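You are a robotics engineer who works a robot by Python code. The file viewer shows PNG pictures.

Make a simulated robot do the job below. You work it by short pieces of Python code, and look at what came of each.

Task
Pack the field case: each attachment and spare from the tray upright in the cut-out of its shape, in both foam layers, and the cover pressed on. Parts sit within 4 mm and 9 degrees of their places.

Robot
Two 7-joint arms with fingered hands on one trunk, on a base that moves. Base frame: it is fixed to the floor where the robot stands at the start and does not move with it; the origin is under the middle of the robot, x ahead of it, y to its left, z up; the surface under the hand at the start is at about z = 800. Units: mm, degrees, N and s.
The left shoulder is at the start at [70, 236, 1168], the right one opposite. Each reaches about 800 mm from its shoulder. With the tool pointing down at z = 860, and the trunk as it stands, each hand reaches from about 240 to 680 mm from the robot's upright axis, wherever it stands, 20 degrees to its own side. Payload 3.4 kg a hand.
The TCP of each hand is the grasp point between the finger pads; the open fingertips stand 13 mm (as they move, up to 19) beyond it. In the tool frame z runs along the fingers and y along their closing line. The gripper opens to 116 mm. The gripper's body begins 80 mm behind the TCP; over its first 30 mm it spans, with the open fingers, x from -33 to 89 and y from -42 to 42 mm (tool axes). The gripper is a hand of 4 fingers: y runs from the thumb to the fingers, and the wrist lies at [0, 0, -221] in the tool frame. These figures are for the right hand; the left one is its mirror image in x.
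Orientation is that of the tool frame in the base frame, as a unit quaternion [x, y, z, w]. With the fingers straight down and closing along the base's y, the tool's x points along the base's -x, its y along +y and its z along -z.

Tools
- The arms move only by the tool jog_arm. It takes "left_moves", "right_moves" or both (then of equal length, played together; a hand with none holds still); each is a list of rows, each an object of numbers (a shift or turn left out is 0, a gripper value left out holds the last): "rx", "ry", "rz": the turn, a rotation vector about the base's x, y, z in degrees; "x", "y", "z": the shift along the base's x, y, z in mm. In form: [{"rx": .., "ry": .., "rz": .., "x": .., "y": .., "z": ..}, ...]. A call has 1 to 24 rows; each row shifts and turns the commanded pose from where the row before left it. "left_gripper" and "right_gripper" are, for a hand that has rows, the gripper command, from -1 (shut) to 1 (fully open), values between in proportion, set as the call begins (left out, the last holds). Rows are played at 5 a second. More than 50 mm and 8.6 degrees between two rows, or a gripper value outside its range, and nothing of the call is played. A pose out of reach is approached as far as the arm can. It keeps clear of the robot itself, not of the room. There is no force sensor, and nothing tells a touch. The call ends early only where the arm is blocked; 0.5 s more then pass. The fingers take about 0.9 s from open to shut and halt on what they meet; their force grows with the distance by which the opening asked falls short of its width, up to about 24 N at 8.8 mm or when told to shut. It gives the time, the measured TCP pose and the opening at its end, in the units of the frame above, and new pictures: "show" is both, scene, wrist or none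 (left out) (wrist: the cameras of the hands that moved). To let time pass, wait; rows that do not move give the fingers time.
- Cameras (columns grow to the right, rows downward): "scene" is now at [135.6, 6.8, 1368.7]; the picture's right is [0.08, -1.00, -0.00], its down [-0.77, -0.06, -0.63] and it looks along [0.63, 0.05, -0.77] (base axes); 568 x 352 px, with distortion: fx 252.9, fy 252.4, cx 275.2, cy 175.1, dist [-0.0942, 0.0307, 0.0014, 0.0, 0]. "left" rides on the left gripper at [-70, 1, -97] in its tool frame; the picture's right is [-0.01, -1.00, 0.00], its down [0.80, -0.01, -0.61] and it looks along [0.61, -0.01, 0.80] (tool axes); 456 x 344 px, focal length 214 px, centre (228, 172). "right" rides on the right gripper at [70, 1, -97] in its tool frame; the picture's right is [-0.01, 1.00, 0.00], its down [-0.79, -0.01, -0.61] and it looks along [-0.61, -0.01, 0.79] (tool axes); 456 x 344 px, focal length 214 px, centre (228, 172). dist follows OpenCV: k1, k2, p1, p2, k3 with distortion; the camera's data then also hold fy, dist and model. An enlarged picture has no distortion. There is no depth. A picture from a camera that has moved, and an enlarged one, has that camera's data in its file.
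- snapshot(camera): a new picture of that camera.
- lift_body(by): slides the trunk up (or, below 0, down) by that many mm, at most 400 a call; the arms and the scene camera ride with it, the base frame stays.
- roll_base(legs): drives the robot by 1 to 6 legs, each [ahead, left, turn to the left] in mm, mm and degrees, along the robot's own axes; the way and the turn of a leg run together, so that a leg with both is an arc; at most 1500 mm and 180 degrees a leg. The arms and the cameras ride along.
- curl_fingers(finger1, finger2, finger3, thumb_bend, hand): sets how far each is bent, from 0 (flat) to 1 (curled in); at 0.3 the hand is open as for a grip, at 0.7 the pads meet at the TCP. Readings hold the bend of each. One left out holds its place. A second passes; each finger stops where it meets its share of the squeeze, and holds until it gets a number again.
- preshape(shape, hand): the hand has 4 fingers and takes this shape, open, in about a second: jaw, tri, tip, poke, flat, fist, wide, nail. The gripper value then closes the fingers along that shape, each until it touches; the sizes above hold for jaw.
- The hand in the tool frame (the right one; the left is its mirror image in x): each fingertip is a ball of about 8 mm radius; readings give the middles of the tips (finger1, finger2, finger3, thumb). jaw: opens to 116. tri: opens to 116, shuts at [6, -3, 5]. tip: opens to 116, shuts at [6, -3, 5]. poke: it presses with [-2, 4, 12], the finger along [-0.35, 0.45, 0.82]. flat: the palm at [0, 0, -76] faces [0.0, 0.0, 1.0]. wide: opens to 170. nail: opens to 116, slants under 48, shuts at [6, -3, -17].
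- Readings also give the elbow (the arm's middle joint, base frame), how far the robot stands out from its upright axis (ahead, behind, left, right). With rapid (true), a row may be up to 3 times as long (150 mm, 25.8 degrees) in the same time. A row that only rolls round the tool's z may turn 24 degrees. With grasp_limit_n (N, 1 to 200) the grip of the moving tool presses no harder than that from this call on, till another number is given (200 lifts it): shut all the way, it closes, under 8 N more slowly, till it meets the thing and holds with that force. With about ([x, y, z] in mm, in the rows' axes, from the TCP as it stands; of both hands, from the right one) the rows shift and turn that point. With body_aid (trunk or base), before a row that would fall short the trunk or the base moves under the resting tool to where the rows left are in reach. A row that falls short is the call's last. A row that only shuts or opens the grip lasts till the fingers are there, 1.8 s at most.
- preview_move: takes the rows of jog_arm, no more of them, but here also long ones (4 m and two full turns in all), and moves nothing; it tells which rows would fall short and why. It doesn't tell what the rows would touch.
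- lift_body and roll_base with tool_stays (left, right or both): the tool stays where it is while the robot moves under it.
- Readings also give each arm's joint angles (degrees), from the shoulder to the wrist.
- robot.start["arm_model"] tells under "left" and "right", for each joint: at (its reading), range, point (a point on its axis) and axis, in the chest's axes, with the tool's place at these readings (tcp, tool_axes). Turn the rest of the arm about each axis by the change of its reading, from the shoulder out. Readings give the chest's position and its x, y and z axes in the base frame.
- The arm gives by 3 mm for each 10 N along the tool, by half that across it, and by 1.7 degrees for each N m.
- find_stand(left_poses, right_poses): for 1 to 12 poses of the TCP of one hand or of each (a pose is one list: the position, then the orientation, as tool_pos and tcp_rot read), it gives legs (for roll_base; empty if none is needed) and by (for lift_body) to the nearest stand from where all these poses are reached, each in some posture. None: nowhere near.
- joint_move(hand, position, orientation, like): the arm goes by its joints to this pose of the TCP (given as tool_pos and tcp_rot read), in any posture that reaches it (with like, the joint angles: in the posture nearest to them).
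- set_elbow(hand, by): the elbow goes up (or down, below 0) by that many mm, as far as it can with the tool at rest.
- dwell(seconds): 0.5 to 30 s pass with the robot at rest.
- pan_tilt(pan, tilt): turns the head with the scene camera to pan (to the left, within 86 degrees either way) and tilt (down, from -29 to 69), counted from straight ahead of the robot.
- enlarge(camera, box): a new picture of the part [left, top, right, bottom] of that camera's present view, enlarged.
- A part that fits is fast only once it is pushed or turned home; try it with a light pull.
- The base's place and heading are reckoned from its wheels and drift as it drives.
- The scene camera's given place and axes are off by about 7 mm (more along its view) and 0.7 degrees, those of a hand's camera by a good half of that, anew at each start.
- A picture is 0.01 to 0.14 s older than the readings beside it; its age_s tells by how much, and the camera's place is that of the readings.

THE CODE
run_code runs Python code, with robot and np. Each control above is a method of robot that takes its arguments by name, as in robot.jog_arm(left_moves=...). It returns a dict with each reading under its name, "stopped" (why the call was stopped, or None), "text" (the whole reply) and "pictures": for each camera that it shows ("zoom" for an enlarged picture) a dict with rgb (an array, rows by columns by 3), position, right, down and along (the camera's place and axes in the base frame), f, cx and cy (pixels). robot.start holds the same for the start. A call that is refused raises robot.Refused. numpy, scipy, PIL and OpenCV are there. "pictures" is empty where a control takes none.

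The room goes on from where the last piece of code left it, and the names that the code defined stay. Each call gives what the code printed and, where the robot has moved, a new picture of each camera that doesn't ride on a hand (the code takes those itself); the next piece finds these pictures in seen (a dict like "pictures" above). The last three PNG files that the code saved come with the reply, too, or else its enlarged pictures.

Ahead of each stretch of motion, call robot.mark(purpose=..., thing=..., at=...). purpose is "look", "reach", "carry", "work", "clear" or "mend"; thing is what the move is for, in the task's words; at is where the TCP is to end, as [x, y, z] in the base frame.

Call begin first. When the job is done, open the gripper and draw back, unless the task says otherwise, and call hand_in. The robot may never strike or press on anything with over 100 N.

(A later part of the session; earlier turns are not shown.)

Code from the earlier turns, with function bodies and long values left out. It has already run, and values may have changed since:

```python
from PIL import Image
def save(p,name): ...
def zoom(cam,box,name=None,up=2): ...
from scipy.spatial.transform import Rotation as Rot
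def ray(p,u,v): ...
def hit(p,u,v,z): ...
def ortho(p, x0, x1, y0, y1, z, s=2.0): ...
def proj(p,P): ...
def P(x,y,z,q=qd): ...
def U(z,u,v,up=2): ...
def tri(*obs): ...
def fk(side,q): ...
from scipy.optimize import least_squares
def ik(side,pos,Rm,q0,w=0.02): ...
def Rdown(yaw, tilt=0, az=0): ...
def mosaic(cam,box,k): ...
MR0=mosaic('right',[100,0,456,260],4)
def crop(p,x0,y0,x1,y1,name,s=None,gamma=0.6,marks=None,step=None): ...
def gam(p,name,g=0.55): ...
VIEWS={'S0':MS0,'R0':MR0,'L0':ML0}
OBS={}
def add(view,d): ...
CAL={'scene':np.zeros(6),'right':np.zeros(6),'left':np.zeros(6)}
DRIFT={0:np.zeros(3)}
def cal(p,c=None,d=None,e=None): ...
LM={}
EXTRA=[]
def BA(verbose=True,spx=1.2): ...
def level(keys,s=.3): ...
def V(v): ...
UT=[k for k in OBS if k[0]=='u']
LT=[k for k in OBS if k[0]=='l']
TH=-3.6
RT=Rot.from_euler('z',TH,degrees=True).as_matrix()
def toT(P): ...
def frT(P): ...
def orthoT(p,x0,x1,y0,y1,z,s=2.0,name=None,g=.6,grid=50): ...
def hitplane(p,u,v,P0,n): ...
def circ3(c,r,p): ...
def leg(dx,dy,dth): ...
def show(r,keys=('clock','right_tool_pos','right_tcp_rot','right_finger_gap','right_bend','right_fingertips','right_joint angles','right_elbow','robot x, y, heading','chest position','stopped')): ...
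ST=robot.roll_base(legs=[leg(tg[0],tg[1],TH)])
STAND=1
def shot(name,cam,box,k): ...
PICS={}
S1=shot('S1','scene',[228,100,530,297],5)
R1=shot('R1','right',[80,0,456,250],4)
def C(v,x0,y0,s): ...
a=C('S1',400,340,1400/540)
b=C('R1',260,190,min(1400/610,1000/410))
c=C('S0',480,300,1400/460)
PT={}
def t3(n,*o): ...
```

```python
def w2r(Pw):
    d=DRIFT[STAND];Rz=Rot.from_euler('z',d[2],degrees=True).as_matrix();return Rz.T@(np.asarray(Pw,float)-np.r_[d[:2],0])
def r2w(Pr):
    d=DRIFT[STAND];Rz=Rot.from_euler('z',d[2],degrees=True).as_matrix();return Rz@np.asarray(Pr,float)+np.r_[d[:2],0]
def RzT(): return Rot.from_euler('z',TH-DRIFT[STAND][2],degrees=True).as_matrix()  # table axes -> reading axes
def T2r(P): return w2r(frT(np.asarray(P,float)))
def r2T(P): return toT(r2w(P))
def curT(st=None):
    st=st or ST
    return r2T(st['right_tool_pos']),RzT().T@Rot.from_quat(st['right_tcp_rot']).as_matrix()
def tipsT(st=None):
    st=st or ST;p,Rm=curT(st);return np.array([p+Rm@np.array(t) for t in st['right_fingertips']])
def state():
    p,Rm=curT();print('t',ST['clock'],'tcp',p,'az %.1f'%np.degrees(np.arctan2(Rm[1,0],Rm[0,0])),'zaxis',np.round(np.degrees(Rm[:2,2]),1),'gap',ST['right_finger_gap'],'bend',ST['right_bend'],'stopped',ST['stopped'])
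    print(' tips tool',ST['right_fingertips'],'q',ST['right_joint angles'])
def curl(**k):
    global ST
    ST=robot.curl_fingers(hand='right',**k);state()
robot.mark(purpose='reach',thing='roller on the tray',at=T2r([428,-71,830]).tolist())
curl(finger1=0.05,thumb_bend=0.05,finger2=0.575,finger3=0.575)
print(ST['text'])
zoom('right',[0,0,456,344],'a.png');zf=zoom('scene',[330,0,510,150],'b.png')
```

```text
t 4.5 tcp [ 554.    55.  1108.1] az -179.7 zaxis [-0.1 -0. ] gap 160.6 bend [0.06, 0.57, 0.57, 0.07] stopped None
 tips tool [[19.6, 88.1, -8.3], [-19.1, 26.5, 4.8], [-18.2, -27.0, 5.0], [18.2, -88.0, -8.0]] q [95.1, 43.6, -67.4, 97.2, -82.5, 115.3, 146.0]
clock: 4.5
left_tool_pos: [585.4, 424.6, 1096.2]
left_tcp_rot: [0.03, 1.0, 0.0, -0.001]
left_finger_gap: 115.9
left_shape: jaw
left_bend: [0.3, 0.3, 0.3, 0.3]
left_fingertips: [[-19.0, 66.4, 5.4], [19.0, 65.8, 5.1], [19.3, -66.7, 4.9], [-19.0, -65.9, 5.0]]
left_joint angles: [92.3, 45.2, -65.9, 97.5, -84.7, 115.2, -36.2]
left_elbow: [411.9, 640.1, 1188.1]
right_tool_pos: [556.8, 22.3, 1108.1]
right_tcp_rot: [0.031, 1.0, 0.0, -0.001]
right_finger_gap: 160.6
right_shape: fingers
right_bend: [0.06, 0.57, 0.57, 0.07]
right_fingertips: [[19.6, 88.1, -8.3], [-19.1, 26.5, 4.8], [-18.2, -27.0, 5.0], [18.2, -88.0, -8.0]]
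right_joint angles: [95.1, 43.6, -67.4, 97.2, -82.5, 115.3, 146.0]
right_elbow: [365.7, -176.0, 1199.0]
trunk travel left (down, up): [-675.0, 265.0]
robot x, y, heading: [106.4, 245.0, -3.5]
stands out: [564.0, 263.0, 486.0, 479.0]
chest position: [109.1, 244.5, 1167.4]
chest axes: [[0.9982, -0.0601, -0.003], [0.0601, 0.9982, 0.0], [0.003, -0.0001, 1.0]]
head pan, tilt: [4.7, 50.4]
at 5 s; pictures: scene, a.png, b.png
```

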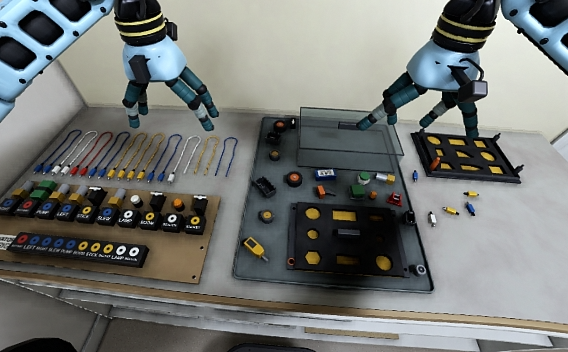

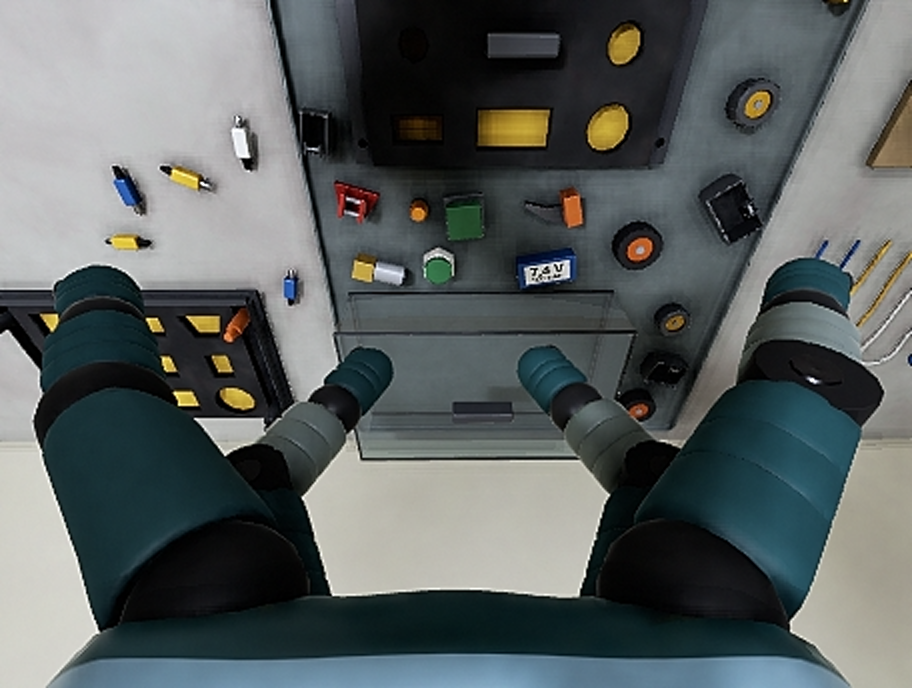

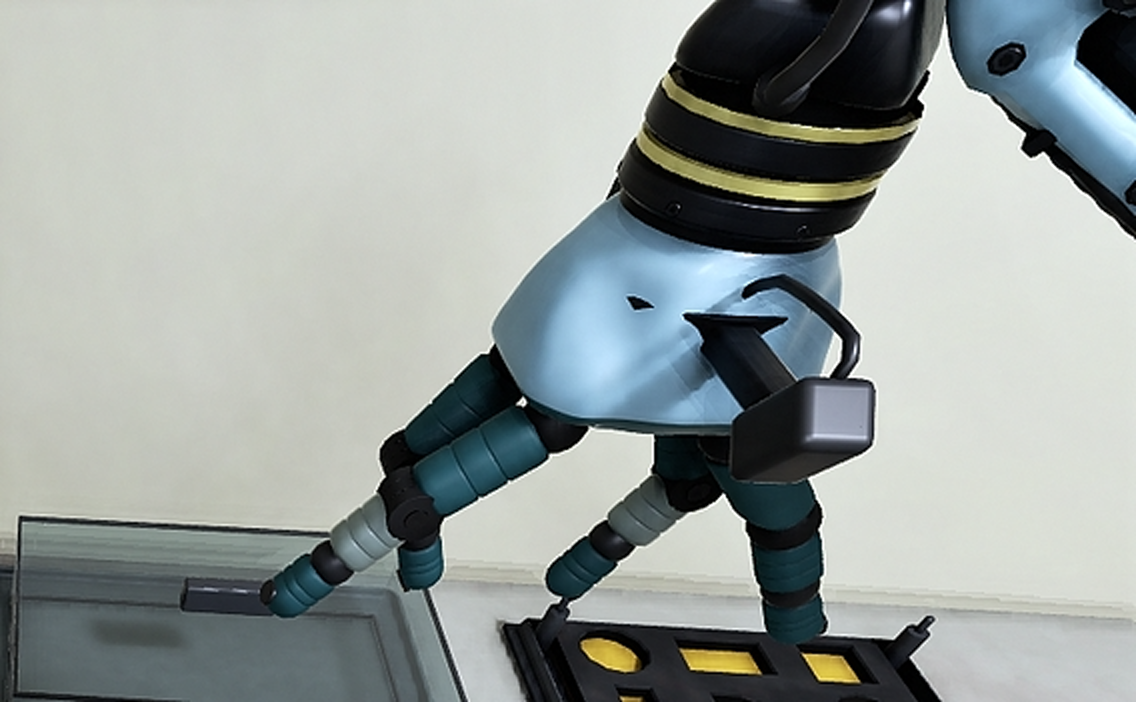

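```python
Rf=shot('Rf','right',[0,100,456,344],2.5)
pf=cal(Rf);p_,Rm_=curT();tp=frT(p_);Rt=RT@Rm_
zz=dict(Rf);zz.update(f=213.65*2,cx=455.5,cy=343.5);pz=cal(zz)
for n,(u,v,x) in dict(tipL=(368,370,-19),distL=(338,407,-19),midL=(258,470,-7),tipR=(542,368,-19),distR=(573,404,-19),midR=(655,466,-7),itip=(808,285,19),idist=(808,305,19),imid=(815,372,32)).items():
    print(n,(hitplane(pz,u,v,tp+Rt@[x,0,0],Rt[:,0])-tp)@Rt)
from scipy.spatial.transform import Slerp
def plan(wps,R1=None,vmax=42,v0=12,v1=7,acc=14,rspan=(0.05,0.92),rad=35,start=None):
    """smooth rows through table-frame waypoints; returns list of (pos,R)"""
    p0,R0=start if start is not None else curT()
    pts=[p0]+[np.array(w,float) for w in wps];dense=[pts[0]]
    for i in range(1,len(pts)):
        if i<len(pts)-1:
            a,b,c=pts[i-1],pts[i],pts[i+1];la,lc=np.linalg.norm(b-a),np.linalg.norm(c-b)
            ra=min(rad,la*(.95 if i==1 else .5));rc=min(rad,lc*(.95 if i==len(pts)-2 else .5))
            s_=b+(a-b)/max(la,1e-9)*ra;e_=b+(c-b)/max(lc,1e-9)*rc
            for t in np.linspace(0,1,15): dense.append((1-t)**2*s_+2*t*(1-t)*b+t*t*e_)
        else: dense.append(pts[i])
    dense=np.array(dense);sl=np.r_[0,np.cumsum(np.linalg.norm(np.diff(dense,axis=0),axis=1))];Ltot=sl[-1]
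    if R1 is None: rv=np.zeros(3)
    elif np.ndim(R1)==1: rv=np.array(R1)
    else: rv=Rot.from_matrix(R1@R0.T).as_rotvec()
    for n in range(1,60):
        k=np.arange(n);v=np.minimum(np.minimum(v0+acc*k,v1+acc*k[::-1]),vmax)
        if v.sum()<Ltot: continue
        s=np.cumsum(v)/v.sum()
        fr=np.clip((s-rspan[0])/(rspan[1]-rspan[0]),0,1)
        if np.degrees(np.linalg.norm(rv))*np.diff(np.r_[0,fr]).max()<=8.3: break
    return [(np.array([np.interp(si*Ltot,sl,dense[:,j]) for j in range(3)]),Rot.from_rotvec(rv*f_).as_matrix()@R0) for si,f_ in zip(s,fr)]
def torows(path,start=None):
    p,Rm=start if start is not None else curT();rows=[];Z=RzT()
    for q,Rq in path:
        d=Z@(q-p);r=np.degrees(Z@Rot.from_matrix(Rq@Rm.T).as_rotvec())
        rows.append(dict(x=float(d[0]),y=float(d[1]),z=float(d[2]),rx=float(r[0]),ry=float(r[1]),rz=float(r[2])));p,Rm=q,Rq
    return rows
def preview(path):
    rows=torows(path)
    if len(rows)>24: rows=torows(path[1::2]+[path[-1]])
    print(len(path),'rows;',robot.preview_move(right_moves=rows)['text'][:700])
def run(path,grip=None,quiet=False,**kw):
    global ST
    rows=torows(path)
    for i in range(0,len(rows),24):
        k=dict(right_moves=rows[i:i+24],**kw)
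        if grip is not None and i==0:k['right_gripper']=grip
        ST=robot.jog_arm(**k)
        if ST['stopped']: print(ST['text'][:600]);break
    if not quiet:
        state();p,Rm=curT();print(' err',p-path[-1][0],np.round(np.degrees(Rot.from_matrix(Rm@path[-1][1].T).as_rotvec()),2))
def tcp_for(P,Rm,px=-19): return np.asarray(P,float)-Rm@[px,0,5]
Rg=Rdown(-90);hov=tcp_for([428.1,-52.2,819+48],Rg)
path=plan([hov+[0,0,70],hov],Rg);preview(path)
```

```text
tipL [-19.  -27.6   3.7]
distL [-19.  -33.8 -12.7]
midL [ -7.  -42.6 -43.1]
tipR [-19.   28.4   4. ]
distR [-19.   34.8 -12.2]
midR [ -7.   44.  -42.8]
itip [ 19.   86.  -10.1]
idist [ 19.   80.1 -19. ]
imid [ 32.   50.1 -56.3]
16 rows; every row is in reach
right fingertips at the last pose, as now bent (base frame): [[333.0, -109.0, 881.0], [396.0, -75.0, 868.0], [450.0, -78.0, 868.0], [509.0, -120.0, 881.0]]
at 5 s; pictures: scene, 107_zoom.png, 108_zoom.png, 109_zoom.png
```

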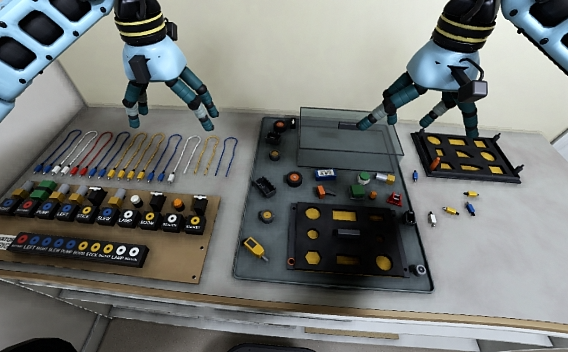

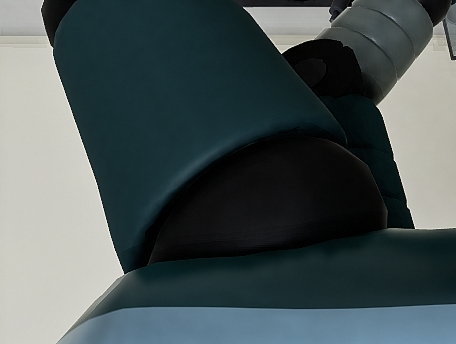

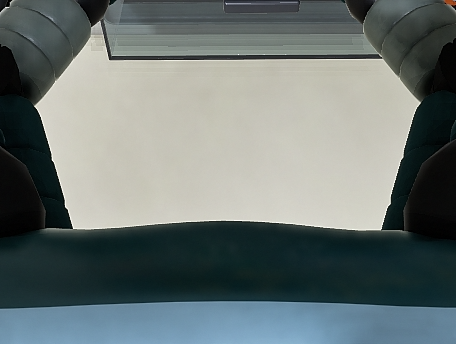

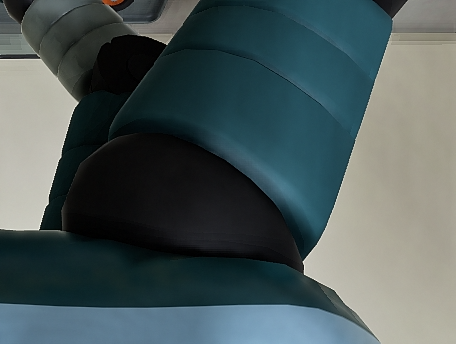

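```python
run(path)
R2=shot('R2','right',[60,20,400,270],4);gam(R2,'a.png')
```

```text
t 8.3 tcp [425.9 -71.3 873.4] az -90.1 zaxis [-0.2  0.3] gap 160.7 bend [0.05, 0.57, 0.57, 0.07] stopped None
 tips tool [[19.6, 88.1, -8.3], [-19.1, 26.5, 4.8], [-18.2, -27.0, 5.0], [18.2, -88.0, -8.0]] q [75.9, 89.2, -90.6, 132.5, -99.9, 79.2, 44.7]
 err [-2.2 -0.1  1.4] [ 0.3  0.2 -0.1]
at 8 s; pictures: scene, a.png
```

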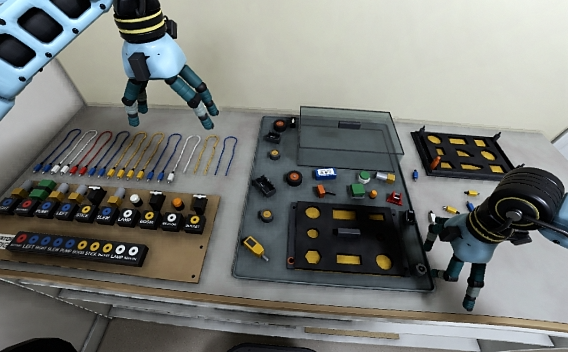

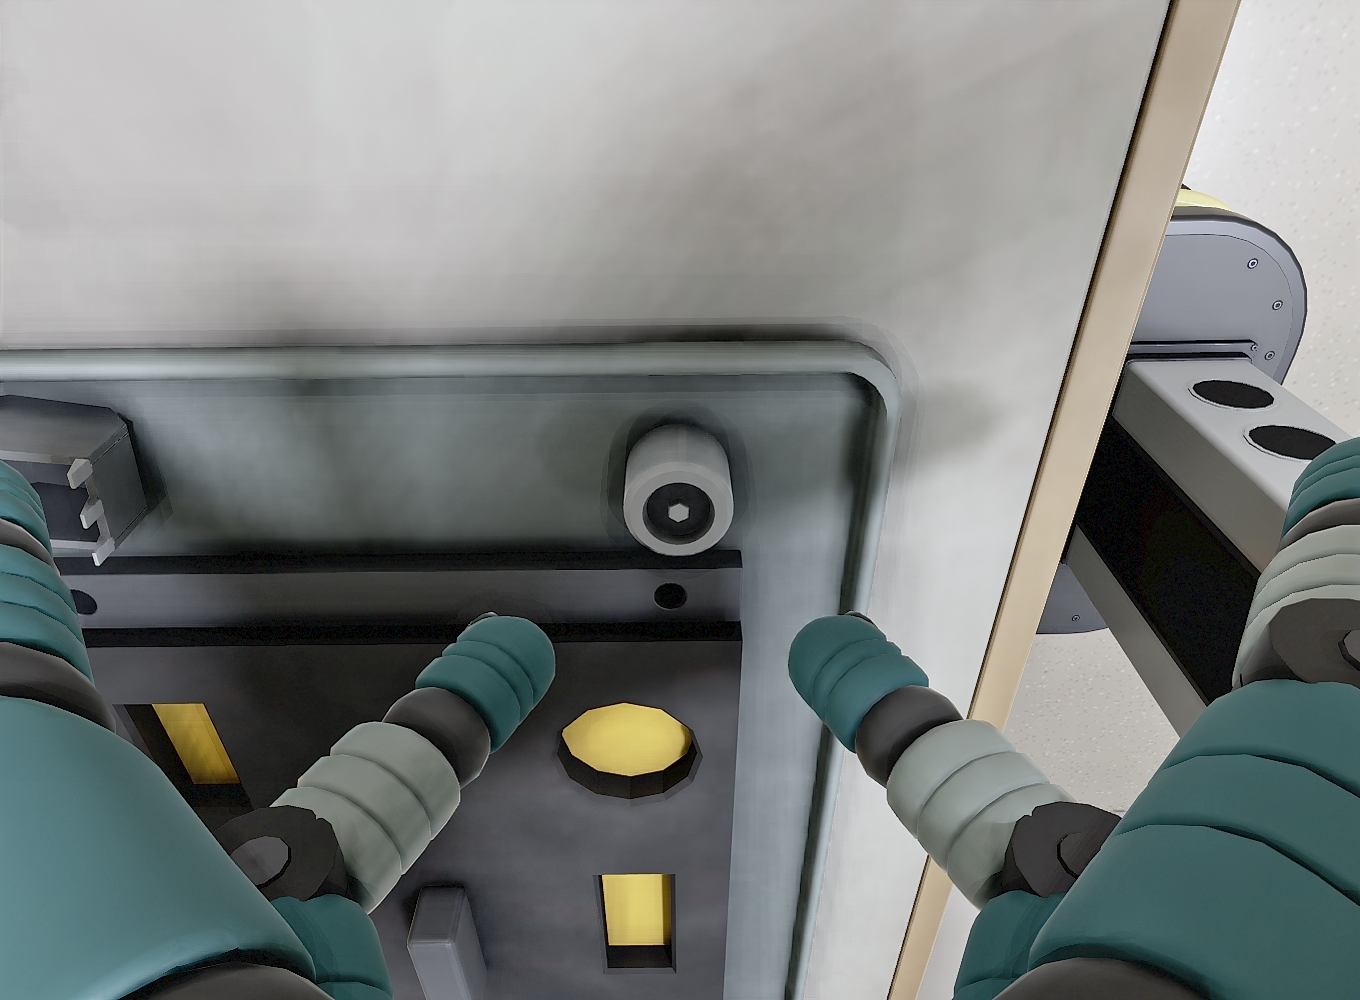

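```python
VIEWS['R2']=R2
add('R2',dict(roller=(679,512),hFR=(670,595),hBR=(83,602),uFR=(741,641),umFR=(675,874),umBR=(593,873),umFL=(678,972),umBL=(603,968)))
print(proj(cal(R2),[LM[k] for k in ('roller','hFR','hBR','uFR','umFR','umBR','umFL','umBL')]).T)
BA()
print('roller',toT(LM['roller']),'tips',tipsT())
mk=[circ3(frT(t),8,V('R2')) for t in tipsT()[1:3]]
def circ(c,r,n=40): return frT(np.array([[c[0]+r*np.cos(t),c[1]+r*np.sin(t),c[2]] for t in np.linspace(0,6.283,n)]))
c_=toT(LM['roller'])
mk+=[proj(V('R2'),circ(c_,11.5)),proj(V('R2'),circ([c_[0],c_[1],806],11.5))]
crop(R2,400,380,950,820,'a.png',marks=mk);
```

```text
[[659.  653.8  63.9 723.1 659.6 580.2 662.4 593.8]
 [522.5 606.2 613.1 648.9 881.3 882.6 978.  979.3]]
scene [ 3.8   2.57 -2.52 -0.18  0.19  0.06] sd [1.62 1.94 2.05 0.13 0.14 0.14]
right [-0.6  -0.99 -5.37 -0.    0.18  0.08] sd [0.74 1.43 1.8  0.12 0.13 0.14]
left [-0.53 -1.19  0.15  0.02 -0.09  0.07] sd [1.8  1.83 2.13 0.22 0.19 0.17]
{1: array([ 0.64, -3.31,  0.24]), 0: array([0., 0., 0.])}
S0 rms 1.24 e [-0.07  0.02 -0.11 -0.02  0.01 -0.01] [('ubBL', np.float64(3.7))]
R0 rms 1.23 e [-0.08  0.11 -0.02 -0.04  0.   -0.01] [('caseFL', np.float64(2.7)), ('lhBL', np.float64(2.7))]
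L0 rms 0.97 e [-0.01 -0.03  0.    0.   -0.    0.  ] []
S1 rms 1.11 e [ 0.11  0.    0.1   0.02 -0.01  0.01] []
R1 rms 1.07 e [ 0.11 -0.14 -0.01  0.06  0.02  0.02] [('unFL', np.float64(2.8))]
R2 rms 1.63 e [-0.05  0.01 -0.03 -0.01 -0.01 -0.  ] [('umFL', np.float64(2.8)), ('umBL', np.float64(3.1))]
roller [426.9 -53.6 823.5] tips [[338.8 -89.5 881.9]
 [400.4 -50.9 868.8]
 [453.9 -51.9 868.4]
 [514.9 -88.5 881. ]]
at 8 s; pictures: a.png
```

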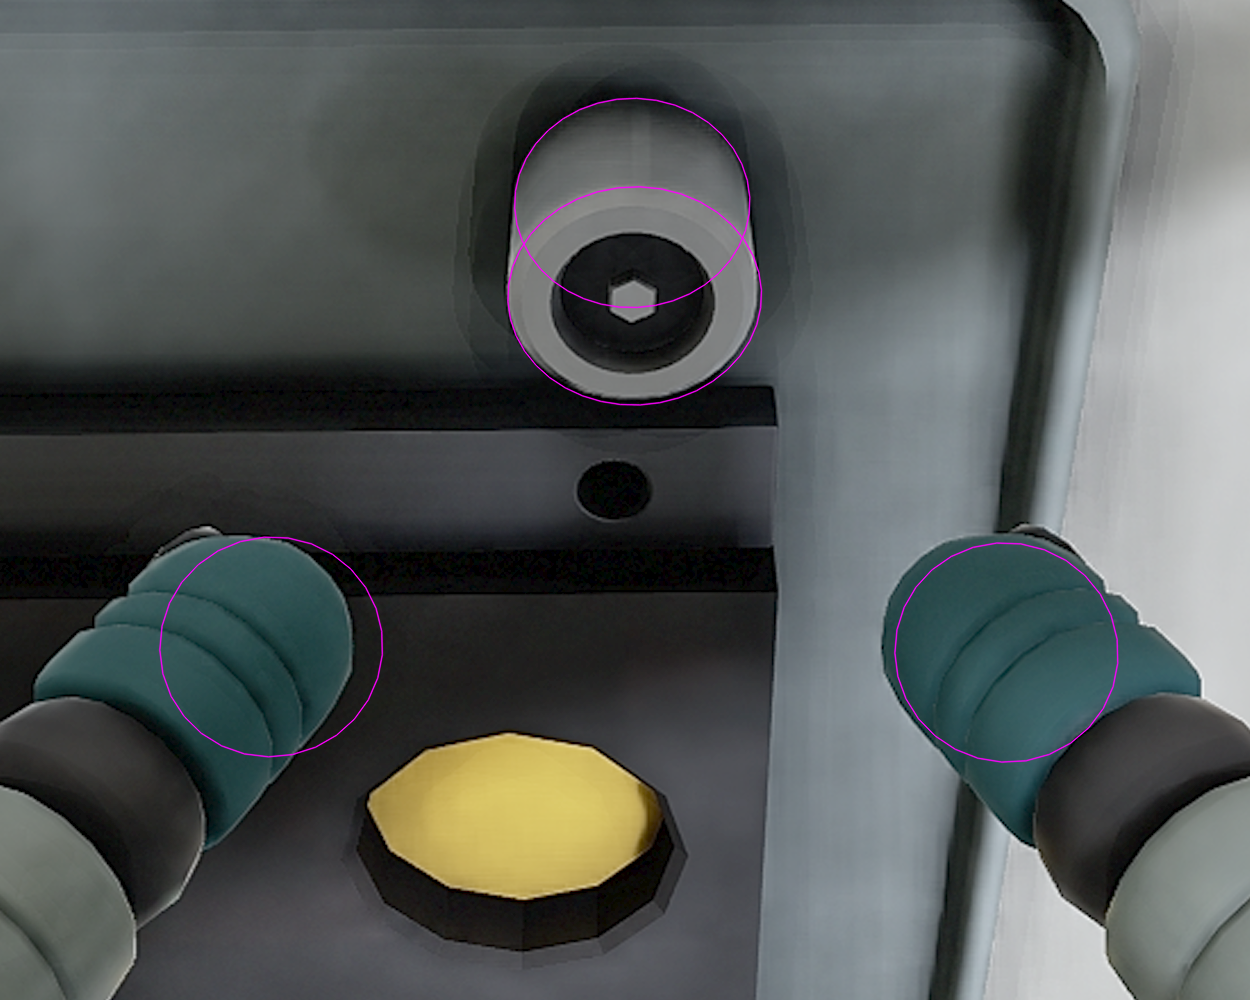

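```python
def tipcon(view,uL,uR,vT,s=.25):
    p=VIEWS[view]
    def g(X,cv,C):
        q=cal(p,C['right'],np.zeros(3));Rm=Rot.from_quat(p['rot']).as_matrix();out=[]
        A=np.array([q['right'],q['down'],q['along']])
        cL=A@(p['tcp']+Rm@p['tips'][2]-q['position']);cR=A@(p['tcp']+Rm@p['tips'][1]-q['position'])
        def du(c,u): n=np.array([1,0,-(u-p['cx'])/p['f']]);return n@c/np.linalg.norm(n)
        def dv(c,v): n=np.array([0,1,-(v-p['cy'])/p['f']]);return n@c/np.linalg.norm(n)
        rL,rR=-du(cL,uL),du(cR,uR);rT=(dv(cL,vT)+dv(cR,vT))/2
        g.last=(rL,rR,rT)
        return np.array([(rL-rR)/2/s,(rT-7.6)/.7,((rL+rR)/2-7.6)/.7])
    return g
TC=tipcon('R2',554.5,789,616);EXTRA.append(TC)
BA();print(TC.last)
print('roller',toT(LM['roller']),'tips',tipsT()[1:3], 'foam',toT(LM['umFL']),toT(LM['uBR']))
print('direct',toT(hit(cal(R2),679,512,LM['roller'][2])))
```

```text
scene [ 2.38  2.16 -3.87 -0.24  0.18  0.05] sd [1.47 1.55 1.72 0.13 0.14 0.14]
right [ 0.66 -0.36 -5.92  0.09  0.18  0.05] sd [0.42 0.69 1.23 0.11 0.13 0.14]
left [-2.03 -0.79 -0.44 -0.02 -0.14  0.04] sd [1.7  1.68 1.57 0.22 0.19 0.17]
{1: array([ 1.04, -2.65,  0.24]), 0: array([0., 0., 0.])}
S0 rms 1.24 e [-0.1  -0.03 -0.08 -0.02  0.   -0.01] [('ubBL', np.float64(3.7))]
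R0 rms 1.24 e [-0.15  0.11 -0.12 -0.05  0.   -0.01] [('caseFL', np.float64(2.7)), ('lhBL', np.float64(2.7))]
L0 rms 0.98 e [-0.05 -0.02 -0.01 -0.   -0.01  0.  ] []
S1 rms 1.11 e [0.12 0.06 0.07 0.01 0.   0.01] []
R1 rms 1.07 e [-0.02 -0.28 -0.11  0.08  0.    0.01] [('unFL', np.float64(2.9))]
R2 rms 1.67 e [-0.28  0.07  0.15 -0.02 -0.02  0.  ] [('umFL', np.float64(3.0)), ('umBL', np.float64(3.0))]
(np.float64(6.976962605491589), np.float64(7.353646741069798), np.float64(7.834986001509195))
roller [426.3 -52.3 823.3] tips [[400.8 -50.2 868.8]
 [454.3 -51.2 868.4]] foam [428.2 134.3 818.8] [585.3 -13.8 819. ]
direct [425.9 -52.5 823.3]
at 8 s; pictures: none, as the robot has not moved
```

```python
run(plan([tcp_for([426.0,-52.4,817.8],Rg)],Rg,v0=10,v1=5,acc=8))
curl(finger2=0.7,finger3=0.7)
print(tipsT()[1:3])
R3=shot('R3','right',[130,90,330,260],5);gam(R3,'a.png')
```

```text
t 9.7 tcp [426.  -72.4 820. ] az -89.5 zaxis [ 0.2 -0.2] gap 160.7 bend [0.05, 0.57, 0.57, 0.07] stopped None
 tips tool [[19.6, 88.1, -8.3], [-19.1, 26.5, 4.8], [-18.2, -27.0, 5.0], [18.2, -88.0, -8.0]] q [69.7, 86.1, -94.6, 129.0, -107.7, 71.8, 45.8]
 err [ 0.  -1.  -2.8] [-0.2 -0.2  0.5]
t 10.9 tcp [427.  -72.4 821.5] az -89.5 zaxis [ 0.2 -0.1] gap 160.7 bend [0.05, 0.62, 0.63, 0.07] stopped None
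 tips tool [[19.6, 88.1, -8.3], [-18.8, 17.6, 6.8], [-18.9, -16.7, 6.6], [18.2, -88.0, -8.0]] q [69.8, 86.2, -94.6, 129.1, -107.6, 71.8, 45.8]
[[409.3 -53.8 814.6]
 [443.6 -53.4 814.9]]
at 11 s; pictures: scene, a.png
```

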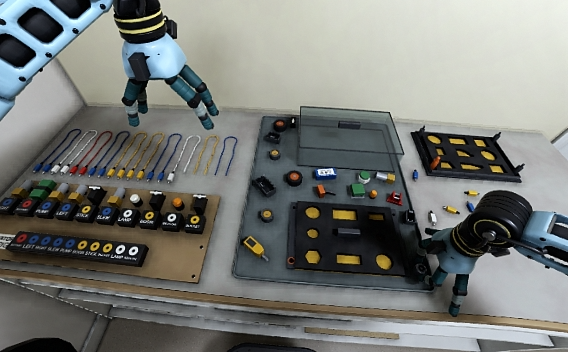

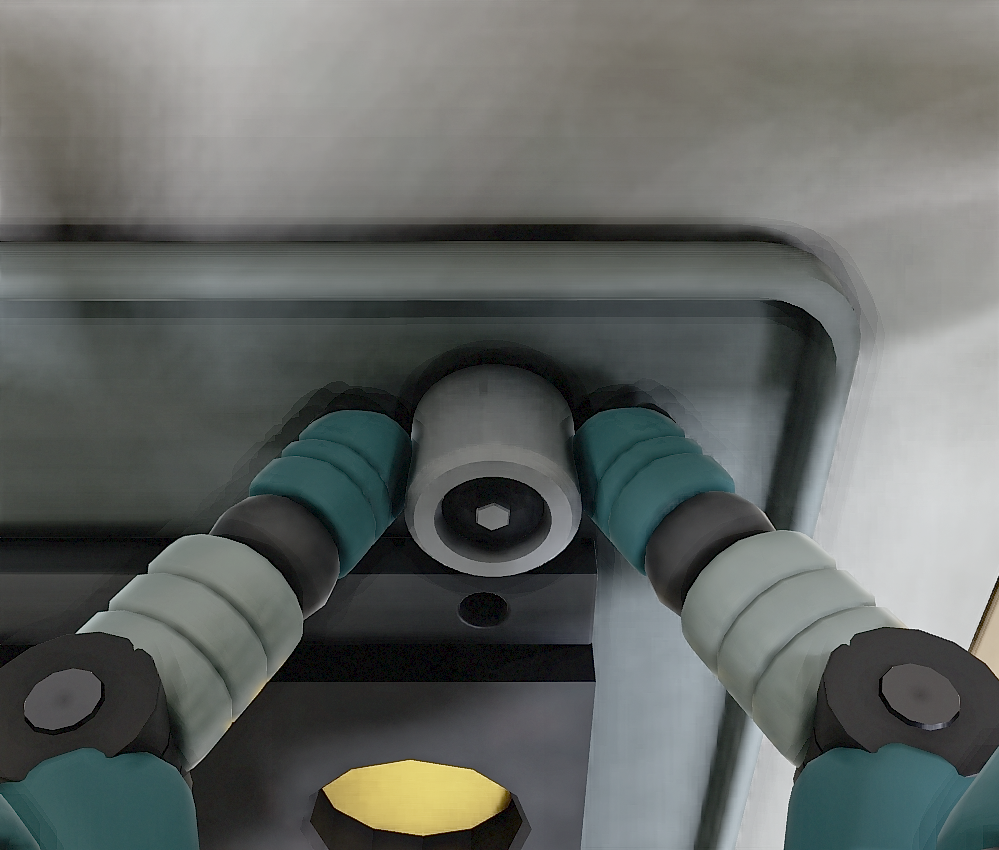

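```python
r=robot.snapshot(camera='right');print(list(r.keys()));print(r['text'][:300])
def toolpose(p):
    return p
for n in ('R1','R2','R3'):
    p=PICS[n];Rm=Rot.from_quat(p['rot']).as_matrix()
    with np.printoptions(precision=3): print(n,(p['position']-p['tcp'])@Rm,p['along']@Rm,p['right']@Rm)
print(r['pictures']['right']['position'],R3['position'])
z=robot.enlarge(camera='right',box=[0,0,456,344]);print(list(z.keys()))
Image.fromarray(r['pictures']['right']['rgb']).save('a.png')
```

```text
['stopped', 'text', 'taken', 'pictures']
taken
R1 [ 68.476  -0.795 -97.366] [-0.608 -0.005  0.794] [-0.01   1.    -0.001]
R2 [ 71.04   -0.966 -98.2  ] [-0.607 -0.004  0.795] [-0.007  1.    -0.   ]
R3 [ 69.559  -0.145 -97.911] [-0.607 -0.006  0.795] [-0.012  1.    -0.002]
[ 415.9 -167.5  919.5] [ 415.9 -167.5  919.5]
['stopped', 'text', '1.00 times; it has an f, cx and cy of its own', 'pictures']
at 11 s; pictures: a.png
```

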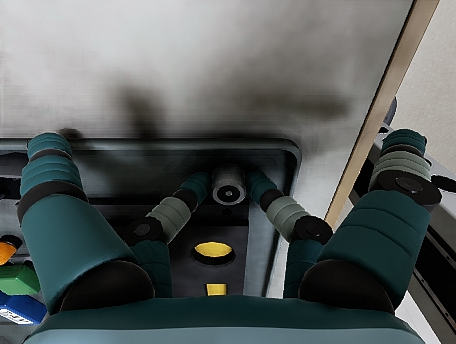

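```python
qs=[[95.1,43.6,-67.4,97.2,-82.5,115.3,146.0],[75.9,89.2,-90.6,132.5,-99.9,79.2,44.7],[69.7,86.1,-94.6,129.0,-107.7,71.8,45.8],[69.8,86.2,-94.6,129.1,-107.6,71.8,45.8]]
Ch=np.array([[0.9982,-0.0601,-0.003],[0.0601,0.9982,0.0],[0.003,-0.0001,1.0]]).T
for q in qs:
    p,Rr,_=fk('right',q);print(r2T(Ch@p+[109.1,244.5,1167.4]),np.round(np.degrees((RzT().T@Ch@Rr)[:2,2]),2))
print('reading now',curT()[0],ST['chest position'],ST['chest axes'])
VIEWS['R3']=R3
add('R3',dict(hFR=(484,610),uFR=(595,682)))
def pnp(p,pts,pri=(1.2,.15)):
    X=np.array([x for x,_ in pts]);uv=np.array([u for _,u in pts],float)
    f=lambda e:np.r_[(proj(cal(p,e=e),X)-uv).ravel()/1.5,e[:3]/pri[0],e[3:]/pri[1]]
    s=least_squares(f,np.zeros(6),loss='soft_l1',f_scale=2);return s.x,(proj(cal(p,e=s.x),X)-uv)
e,res=pnp(R3,[(LM['hFR'],(484,610)),(LM['uFR'],(595,682))]);print(e,res)
print(toT(cal(R3,e=e)['position']),toT(V('R2')['position']))
print('roller bolt',toT(hit(cal(R3,e=e),493,517,LM['roller'][2])))
```

```text
[ 552.2   56.6 1109.5] [ 0.1 -0. ]
[426.  -69.7 876.8] [-0.1  0.3]
[425.8 -71.4 824.8] [ 0.3 -0.2]
[425.7 -71.2 825.4] [ 0.3 -0.2]
reading now [427.  -72.4 821.5] [107.7, 244.2, 1165.4] [[0.9982, -0.0601, -0.0021], [0.0601, 0.9982, 0.0004], [0.0021, -0.0005, 1.0]]
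[-0.6 -0.   0.6  0.  -0.   0. ] [[ 0.9  0.5]
 [-1.1 -0.6]]
[ 427.3 -145.4  923.5] [ 427.9 -144.7  975.6]
roller bolt [427.  -52.1 823.3]
at 11 s; pictures: none, as the robot has not moved
```

```python
ZU=float(np.mean([LM[k][2] for k in UT if k in LM]));ZL=float(np.mean([LM[k][2] for k in LT if k in LM]));print(ZU,ZL)
for k in UT+['hFL','hFR','hBL','hBR','pinFL','pinFR','pinBL','pinBR']: print(k,toT(LM[k]),end='; ')
orthoT(V('R2'),410,475,-20,145,ZU,8,'a.png',grid=10)
orthoT(V('S1'),405,595,-35,245,ZU,5,'b.png',grid=10)
orthoT(V('R1'),475,595,-35,245,ZU,5,'c.png',grid=10);
```

```text
818.776440759015 816.6040663755756
uFR [411.7 -13.8 818.8]; uBR [585.3 -13.8 819. ]; uBL [585.7 226.5 818.7]; uFL [411.7 225.8 818.7]; umFL [428.2 134.3 818.8]; umFR [428.3  77.9 819.2]; umBR [452.6  77.6 819.1]; umBL [452.3 134.1 818.4]; unFL [545.3  46.7 818.6]; unFR [545.5   4.4 818.9]; unBR [567.3   4.3 819. ]; unBL [567.6  46.5 818.5]; ubFL [540.5 136.8 818.6]; ubFR [540.4  74.4 818.9]; ubBL [571.5 135.9 818.4]; ubBR [571.5  74.4 818.9]; hFL [428.6 234.6 812.4]; hFR [428.3 -22.5 812.3]; hBL [568.4 234.2 812.3]; hBR [568.4 -22.5 812.3]; pinFL [ 744.4 -175.9  854.9]; pinFR [ 743.6 -432.5  854.2]; pinBL [ 883.5 -176.1  854.4]; pinBR [ 885.  -433.3  852.4];
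at 11 s; pictures: a.png, b.png, c.png
```

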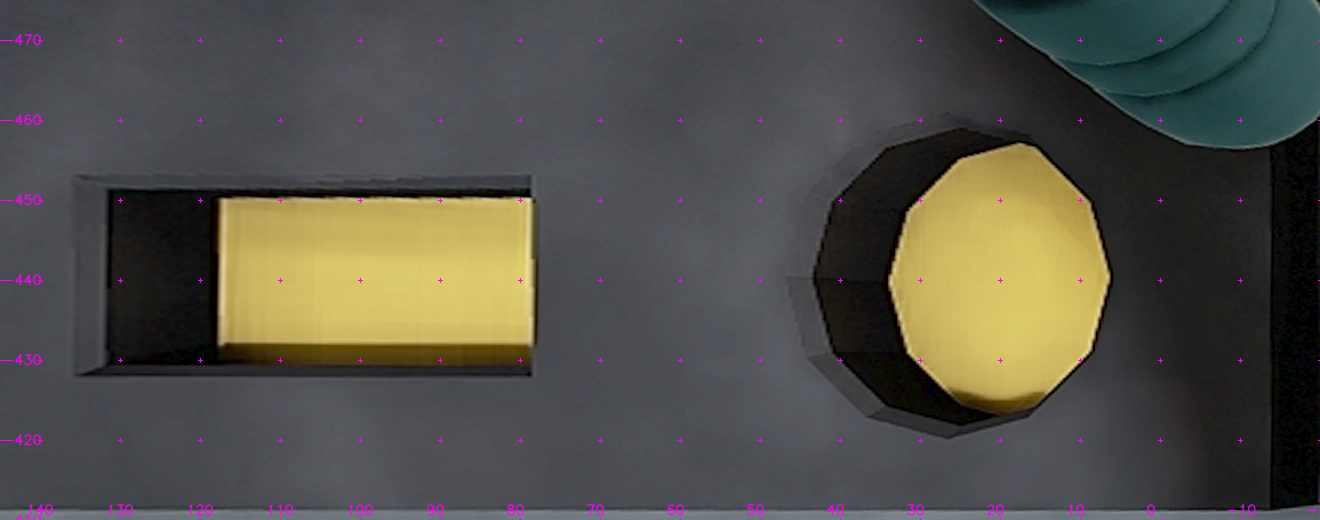

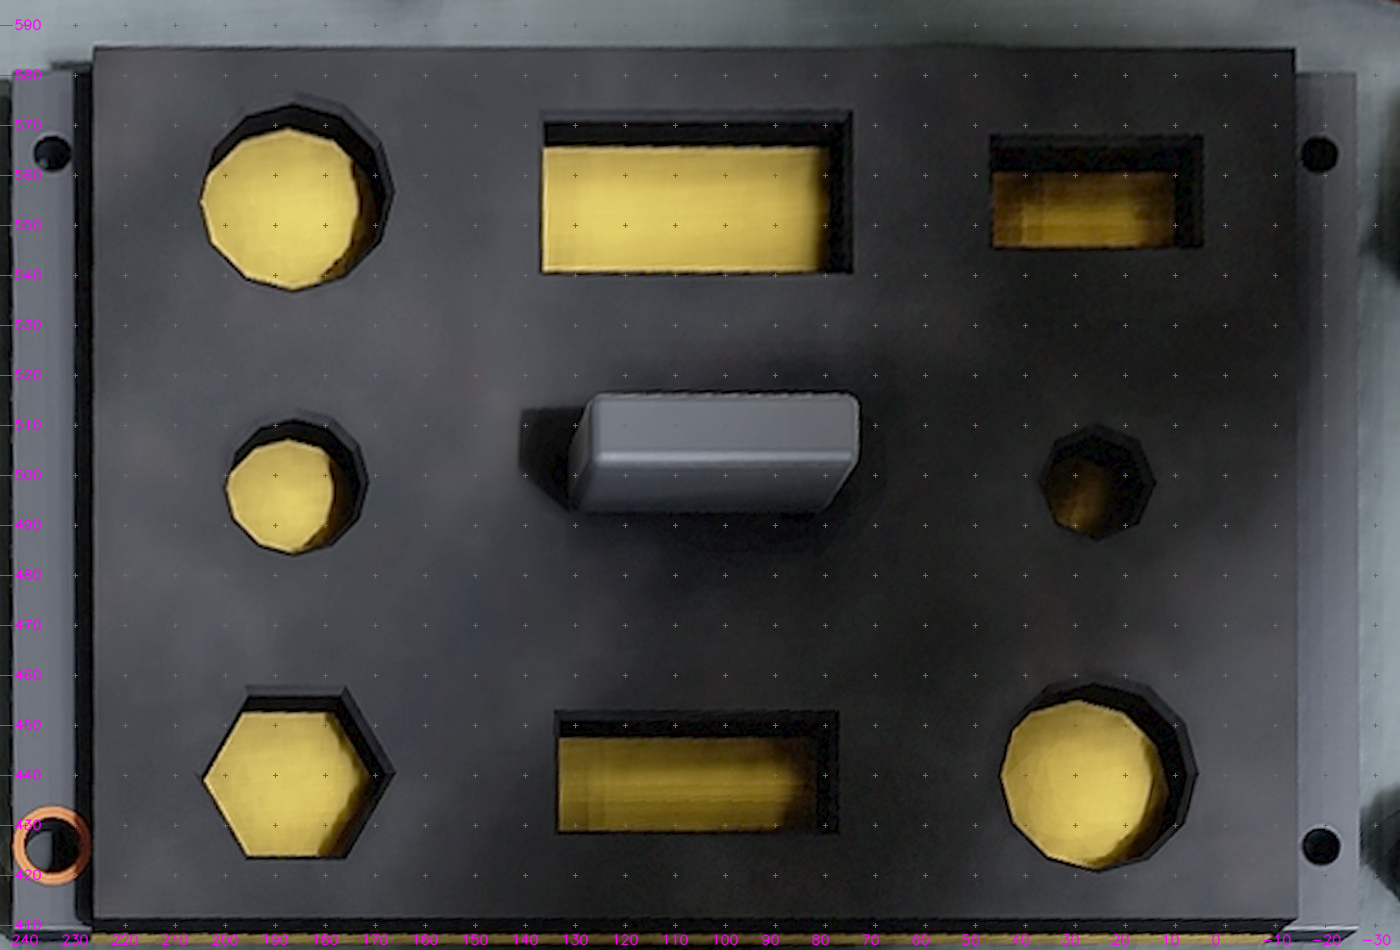

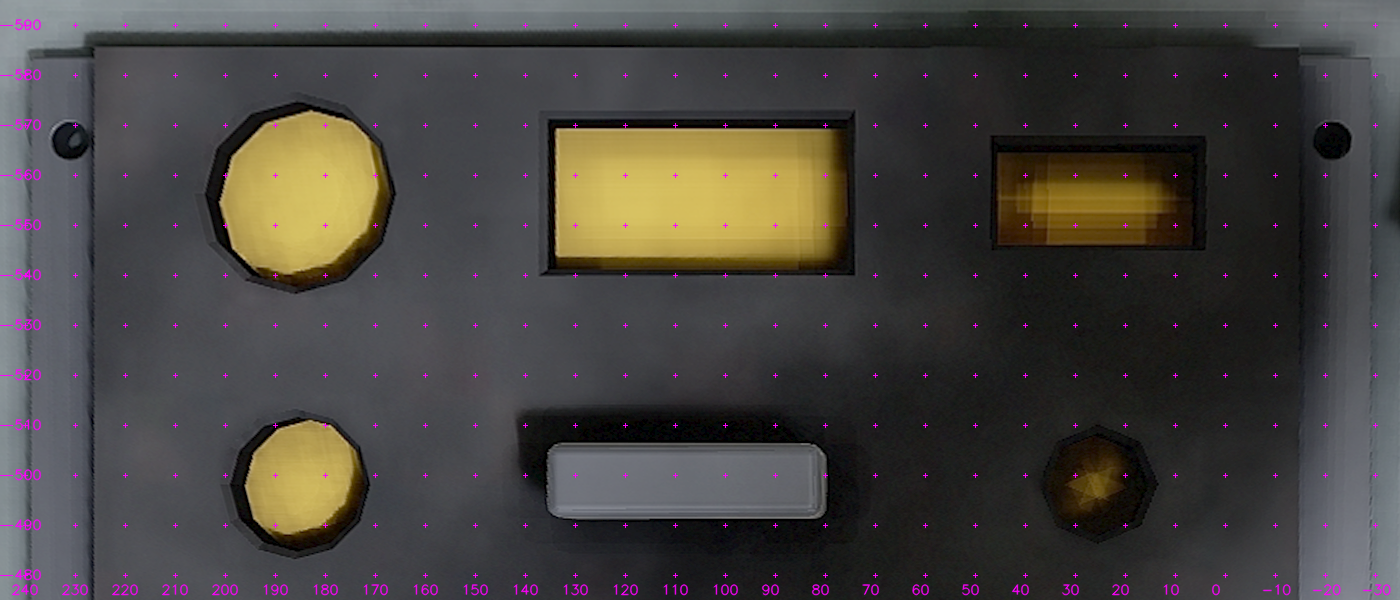

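```python
import inspect
CPOS=np.array([70,0.7,-97.3]);al=np.array([-.6072,-.0052,.7945]);ri=np.array([-.0100,1,-.001]);ri-=al*(ri@al);ri/=np.linalg.norm(ri);al/=np.linalg.norm(al);dn=np.cross(al,ri)
CROT=np.array([ri,dn,al]).T
TOOLCAM=dict(position=CPOS,right=ri,down=dn,along=al,cam='right',stand=0)
def blend(p):
    if p['cam']!='right' or p.get('bl'): return p
    Rm=Rot.from_quat(p['rot']).as_matrix();p['rawpos']=p['position'].copy()
    p['position']=(p['position']+p['tcp']+Rm@CPOS)/2
    A=Rot.from_matrix([np.array([p['right'],p['down'],p['along']]).T,Rm@CROT]).mean().as_matrix()
    p['right'],p['down'],p['along']=A.T;p['bl']=True;return p
MR0.update(tcp=np.array(robot.start['right_tool_pos']),rot=np.array(robot.start['right_tcp_rot']),tips=np.array(robot.start['right_fingertips']))
for p in (MR0,R1,R2,R3): blend(p)
def tcam(p,c=None):
    q=dict(TOOLCAM);q.update(f=p['f'],cx=p['cx'],cy=p['cy'],rgb=p['rgb']);return cal(q,c)
def tipcon(p,uL,uR,vT,s=.25):
    def g(X,cv,C):
        q=tcam(p,C['right']);A=np.array([q['right'],q['down'],q['along']])
        cL=A@(p['tips'][2]-q['position']);cR=A@(p['tips'][1]-q['position'])
        def du(c,u): n=np.array([1,0,-(u-p['cx'])/p['f']]);return n@c/np.linalg.norm(n)
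        def dv(c,v): n=np.array([0,1,-(v-p['cy'])/p['f']]);return n@c/np.linalg.norm(n)
        rL,rR=-du(cL,uL),du(cR,uR);rT=(dv(cL,vT)+dv(cR,vT))/2
        g.last=(rL,rR,rT)
        return np.array([(rL-rR)/2/s,(rT-7.6)/.7,((rL+rR)/2-7.6)/.7])
    return g
TC=tipcon(R2,554.5,789,616)
def size_con(X,cv,C): return np.array([(np.linalg.norm(X['uFL']-X['uFR'])-240)/1.5])
EXTRA[:]=[level(UT,.5),level(LT,.5),level(['hFR','hBR','hBL','hFL']),level(['pinFL','pinFR','pinBL','pinBR'],.5),TC]
def BA(verbose=True,spx=1.3):
    names=[k for k,o in OBS.items() if len(o)>=2];vs=list(VIEWS);cams=list(CAL)
    sts=sorted({VIEWS[v]['stand'] for v in vs}-{0})
    for k in names:
        if k not in LM: LM[k]=tri(*[(cal(VIEWS[v]),*uv) for v,uv in OBS[k].items()])[0]
    x0=np.r_[np.concatenate([CAL[c] for c in cams]),np.concatenate([DRIFT.get(s,np.zeros(3)) for s in sts]+[[]]),np.zeros(6*len(vs)),np.concatenate([LM[k] for k in names])]
    nc=6*len(cams);ns=3*len(sts);nv=6*len(vs);idx={k:i for i,k in enumerate(names)}
    vo={v:([idx[k] for k in names if v in OBS[k]],np.array([OBS[k][v] for k in names if v in OBS[k]],float).reshape(-1,2)) for v in vs}
    def unpack(x):
        C={c:x[6*i:6*i+6] for i,c in enumerate(cams)};D={s:x[nc+3*i:nc+3*i+3] for i,s in enumerate(sts)};D[0]=np.zeros(3)
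        E={v:x[nc+ns+6*i:nc+ns+6*i+6] for i,v in enumerate(vs)};return C,D,E,x[nc+ns+nv:].reshape(-1,3)
    def f(x,det=False):
        C,D,E,X=unpack(x);r=[];out={};cv={}
        for v in vs:
            p=VIEWS[v];cv[v]=cal(p,C[p['cam']],D[p['stand']],E[v])
            if len(vo[v][0]):
                e=proj(cv[v],X[vo[v][0]])-vo[v][1];out[v]=e;r.append(e.ravel()/spx)
            r.append(E[v]/np.array([.8,.8,.8,.1,.1,.1]))
        if det: return out
        for c in cams: r.append(C[c]/(np.array([4,4,6,.45,.45,.45])*(1 if c=='scene' else .6)))
        for s in sts: r.append(D[s]/np.array([15,15,1.5]))
        Xd={k:X[i] for k,i in idx.items()}
        for g in EXTRA: r.append(np.atleast_1d(g(Xd,cv,C)))
        return np.concatenate(r)
    s=least_squares(f,x0,loss='soft_l1',f_scale=2.5,x_scale='jac')
    C,D,E,X=unpack(s.x);CAL.update(C);DRIFT.update(D)
    for k,i in idx.items(): LM[k]=X[i]
    for v in vs: VIEWS[v]['e']=E[v]
    sd=np.sqrt(np.diag(np.linalg.inv(s.jac.T@s.jac)))
    if verbose:
        with np.printoptions(precision=2):
            for i,c in enumerate(cams): print(c,C[c],'sd',sd[6*i:6*i+6])
            print(D)
            for v,e in f(s.x,True).items():
                n=np.linalg.norm(e,axis=1);print(v,'rms %.2f'%np.sqrt((n**2).mean()),'e',E[v],[(names[vo[v][0][i]],round(float(n[i]),1)) for i in np.where(n>3)[0]])
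BA();print(TC.last)
for k in ['uFL','uFR','uBL','uBR','hFL','hFR','hBL','hBR','roller','pinFL','pinBR','ltFL']: print(k,toT(LM[k]),end='; ')
save(crop(R3,0,0,999,850,None) and R3 if False else dict(rgb=np.zeros((8,8,3),np.uint8)),'a.png') if False else None
```

```text
scene [ 2.75  3.08 -2.49 -0.17  0.25  0.04] sd [1.67 1.72 1.98 0.15 0.16 0.16]
right [-0.49 -0.62 -5.07  0.01  0.11  0.05] sd [0.44 0.7  1.41 0.12 0.14 0.15]
left [-0.49 -1.01  0.55  0.01 -0.08  0.07] sd [1.76 1.78 1.79 0.22 0.19 0.18]
{1: array([ 0.8 , -4.06,  0.26]), 0: array([0., 0., 0.])}
S0 rms 1.24 e [ 0.09 -0.09 -0.21 -0.04  0.02 -0.02] [('ubBL', 3.7)]
R0 rms 1.24 e [ 0.05 -0.02 -0.01 -0.03  0.01  0.  ] []
L0 rms 0.99 e [-0.05 -0.11  0.03  0.   -0.01  0.01] []
S1 rms 1.12 e [ 0.01  0.21  0.17  0.03 -0.01  0.02] []
R1 rms 1.06 e [ 0.12 -0.11 -0.01  0.06  0.03  0.02] []
R2 rms 1.59 e [-0.   -0.22 -0.33 -0.02 -0.01 -0.02] [('umBL', 3.3)]
R3 rms 0.54 e [-0.15  0.25  0.11 -0.01 -0.01  0.  ] []
(np.float64(7.468141446357678), np.float64(7.453112984717648), np.float64(7.624095003438912))
uFL [411.9 223.9 818.7]; uFR [411.8 -15.2 818.8]; uBL [585.6 224.5 818.7]; uBR [585.1 -15.3 819. ]; hFL [428.8 232.6 812.3]; hFR [428.5 -23.9 812.2]; hBL [568.4 232.2 812.3]; hBR [568.1 -23.9 812.3]; roller [426.4 -53.7 823.3]; pinFL [ 744.3 -177.4  854.7]; pinBR [ 882.2 -432.6  854.6]; ltFL [ 740.6 -203.7  817.1];
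at 11 s; pictures: none, as the robot has not moved
```

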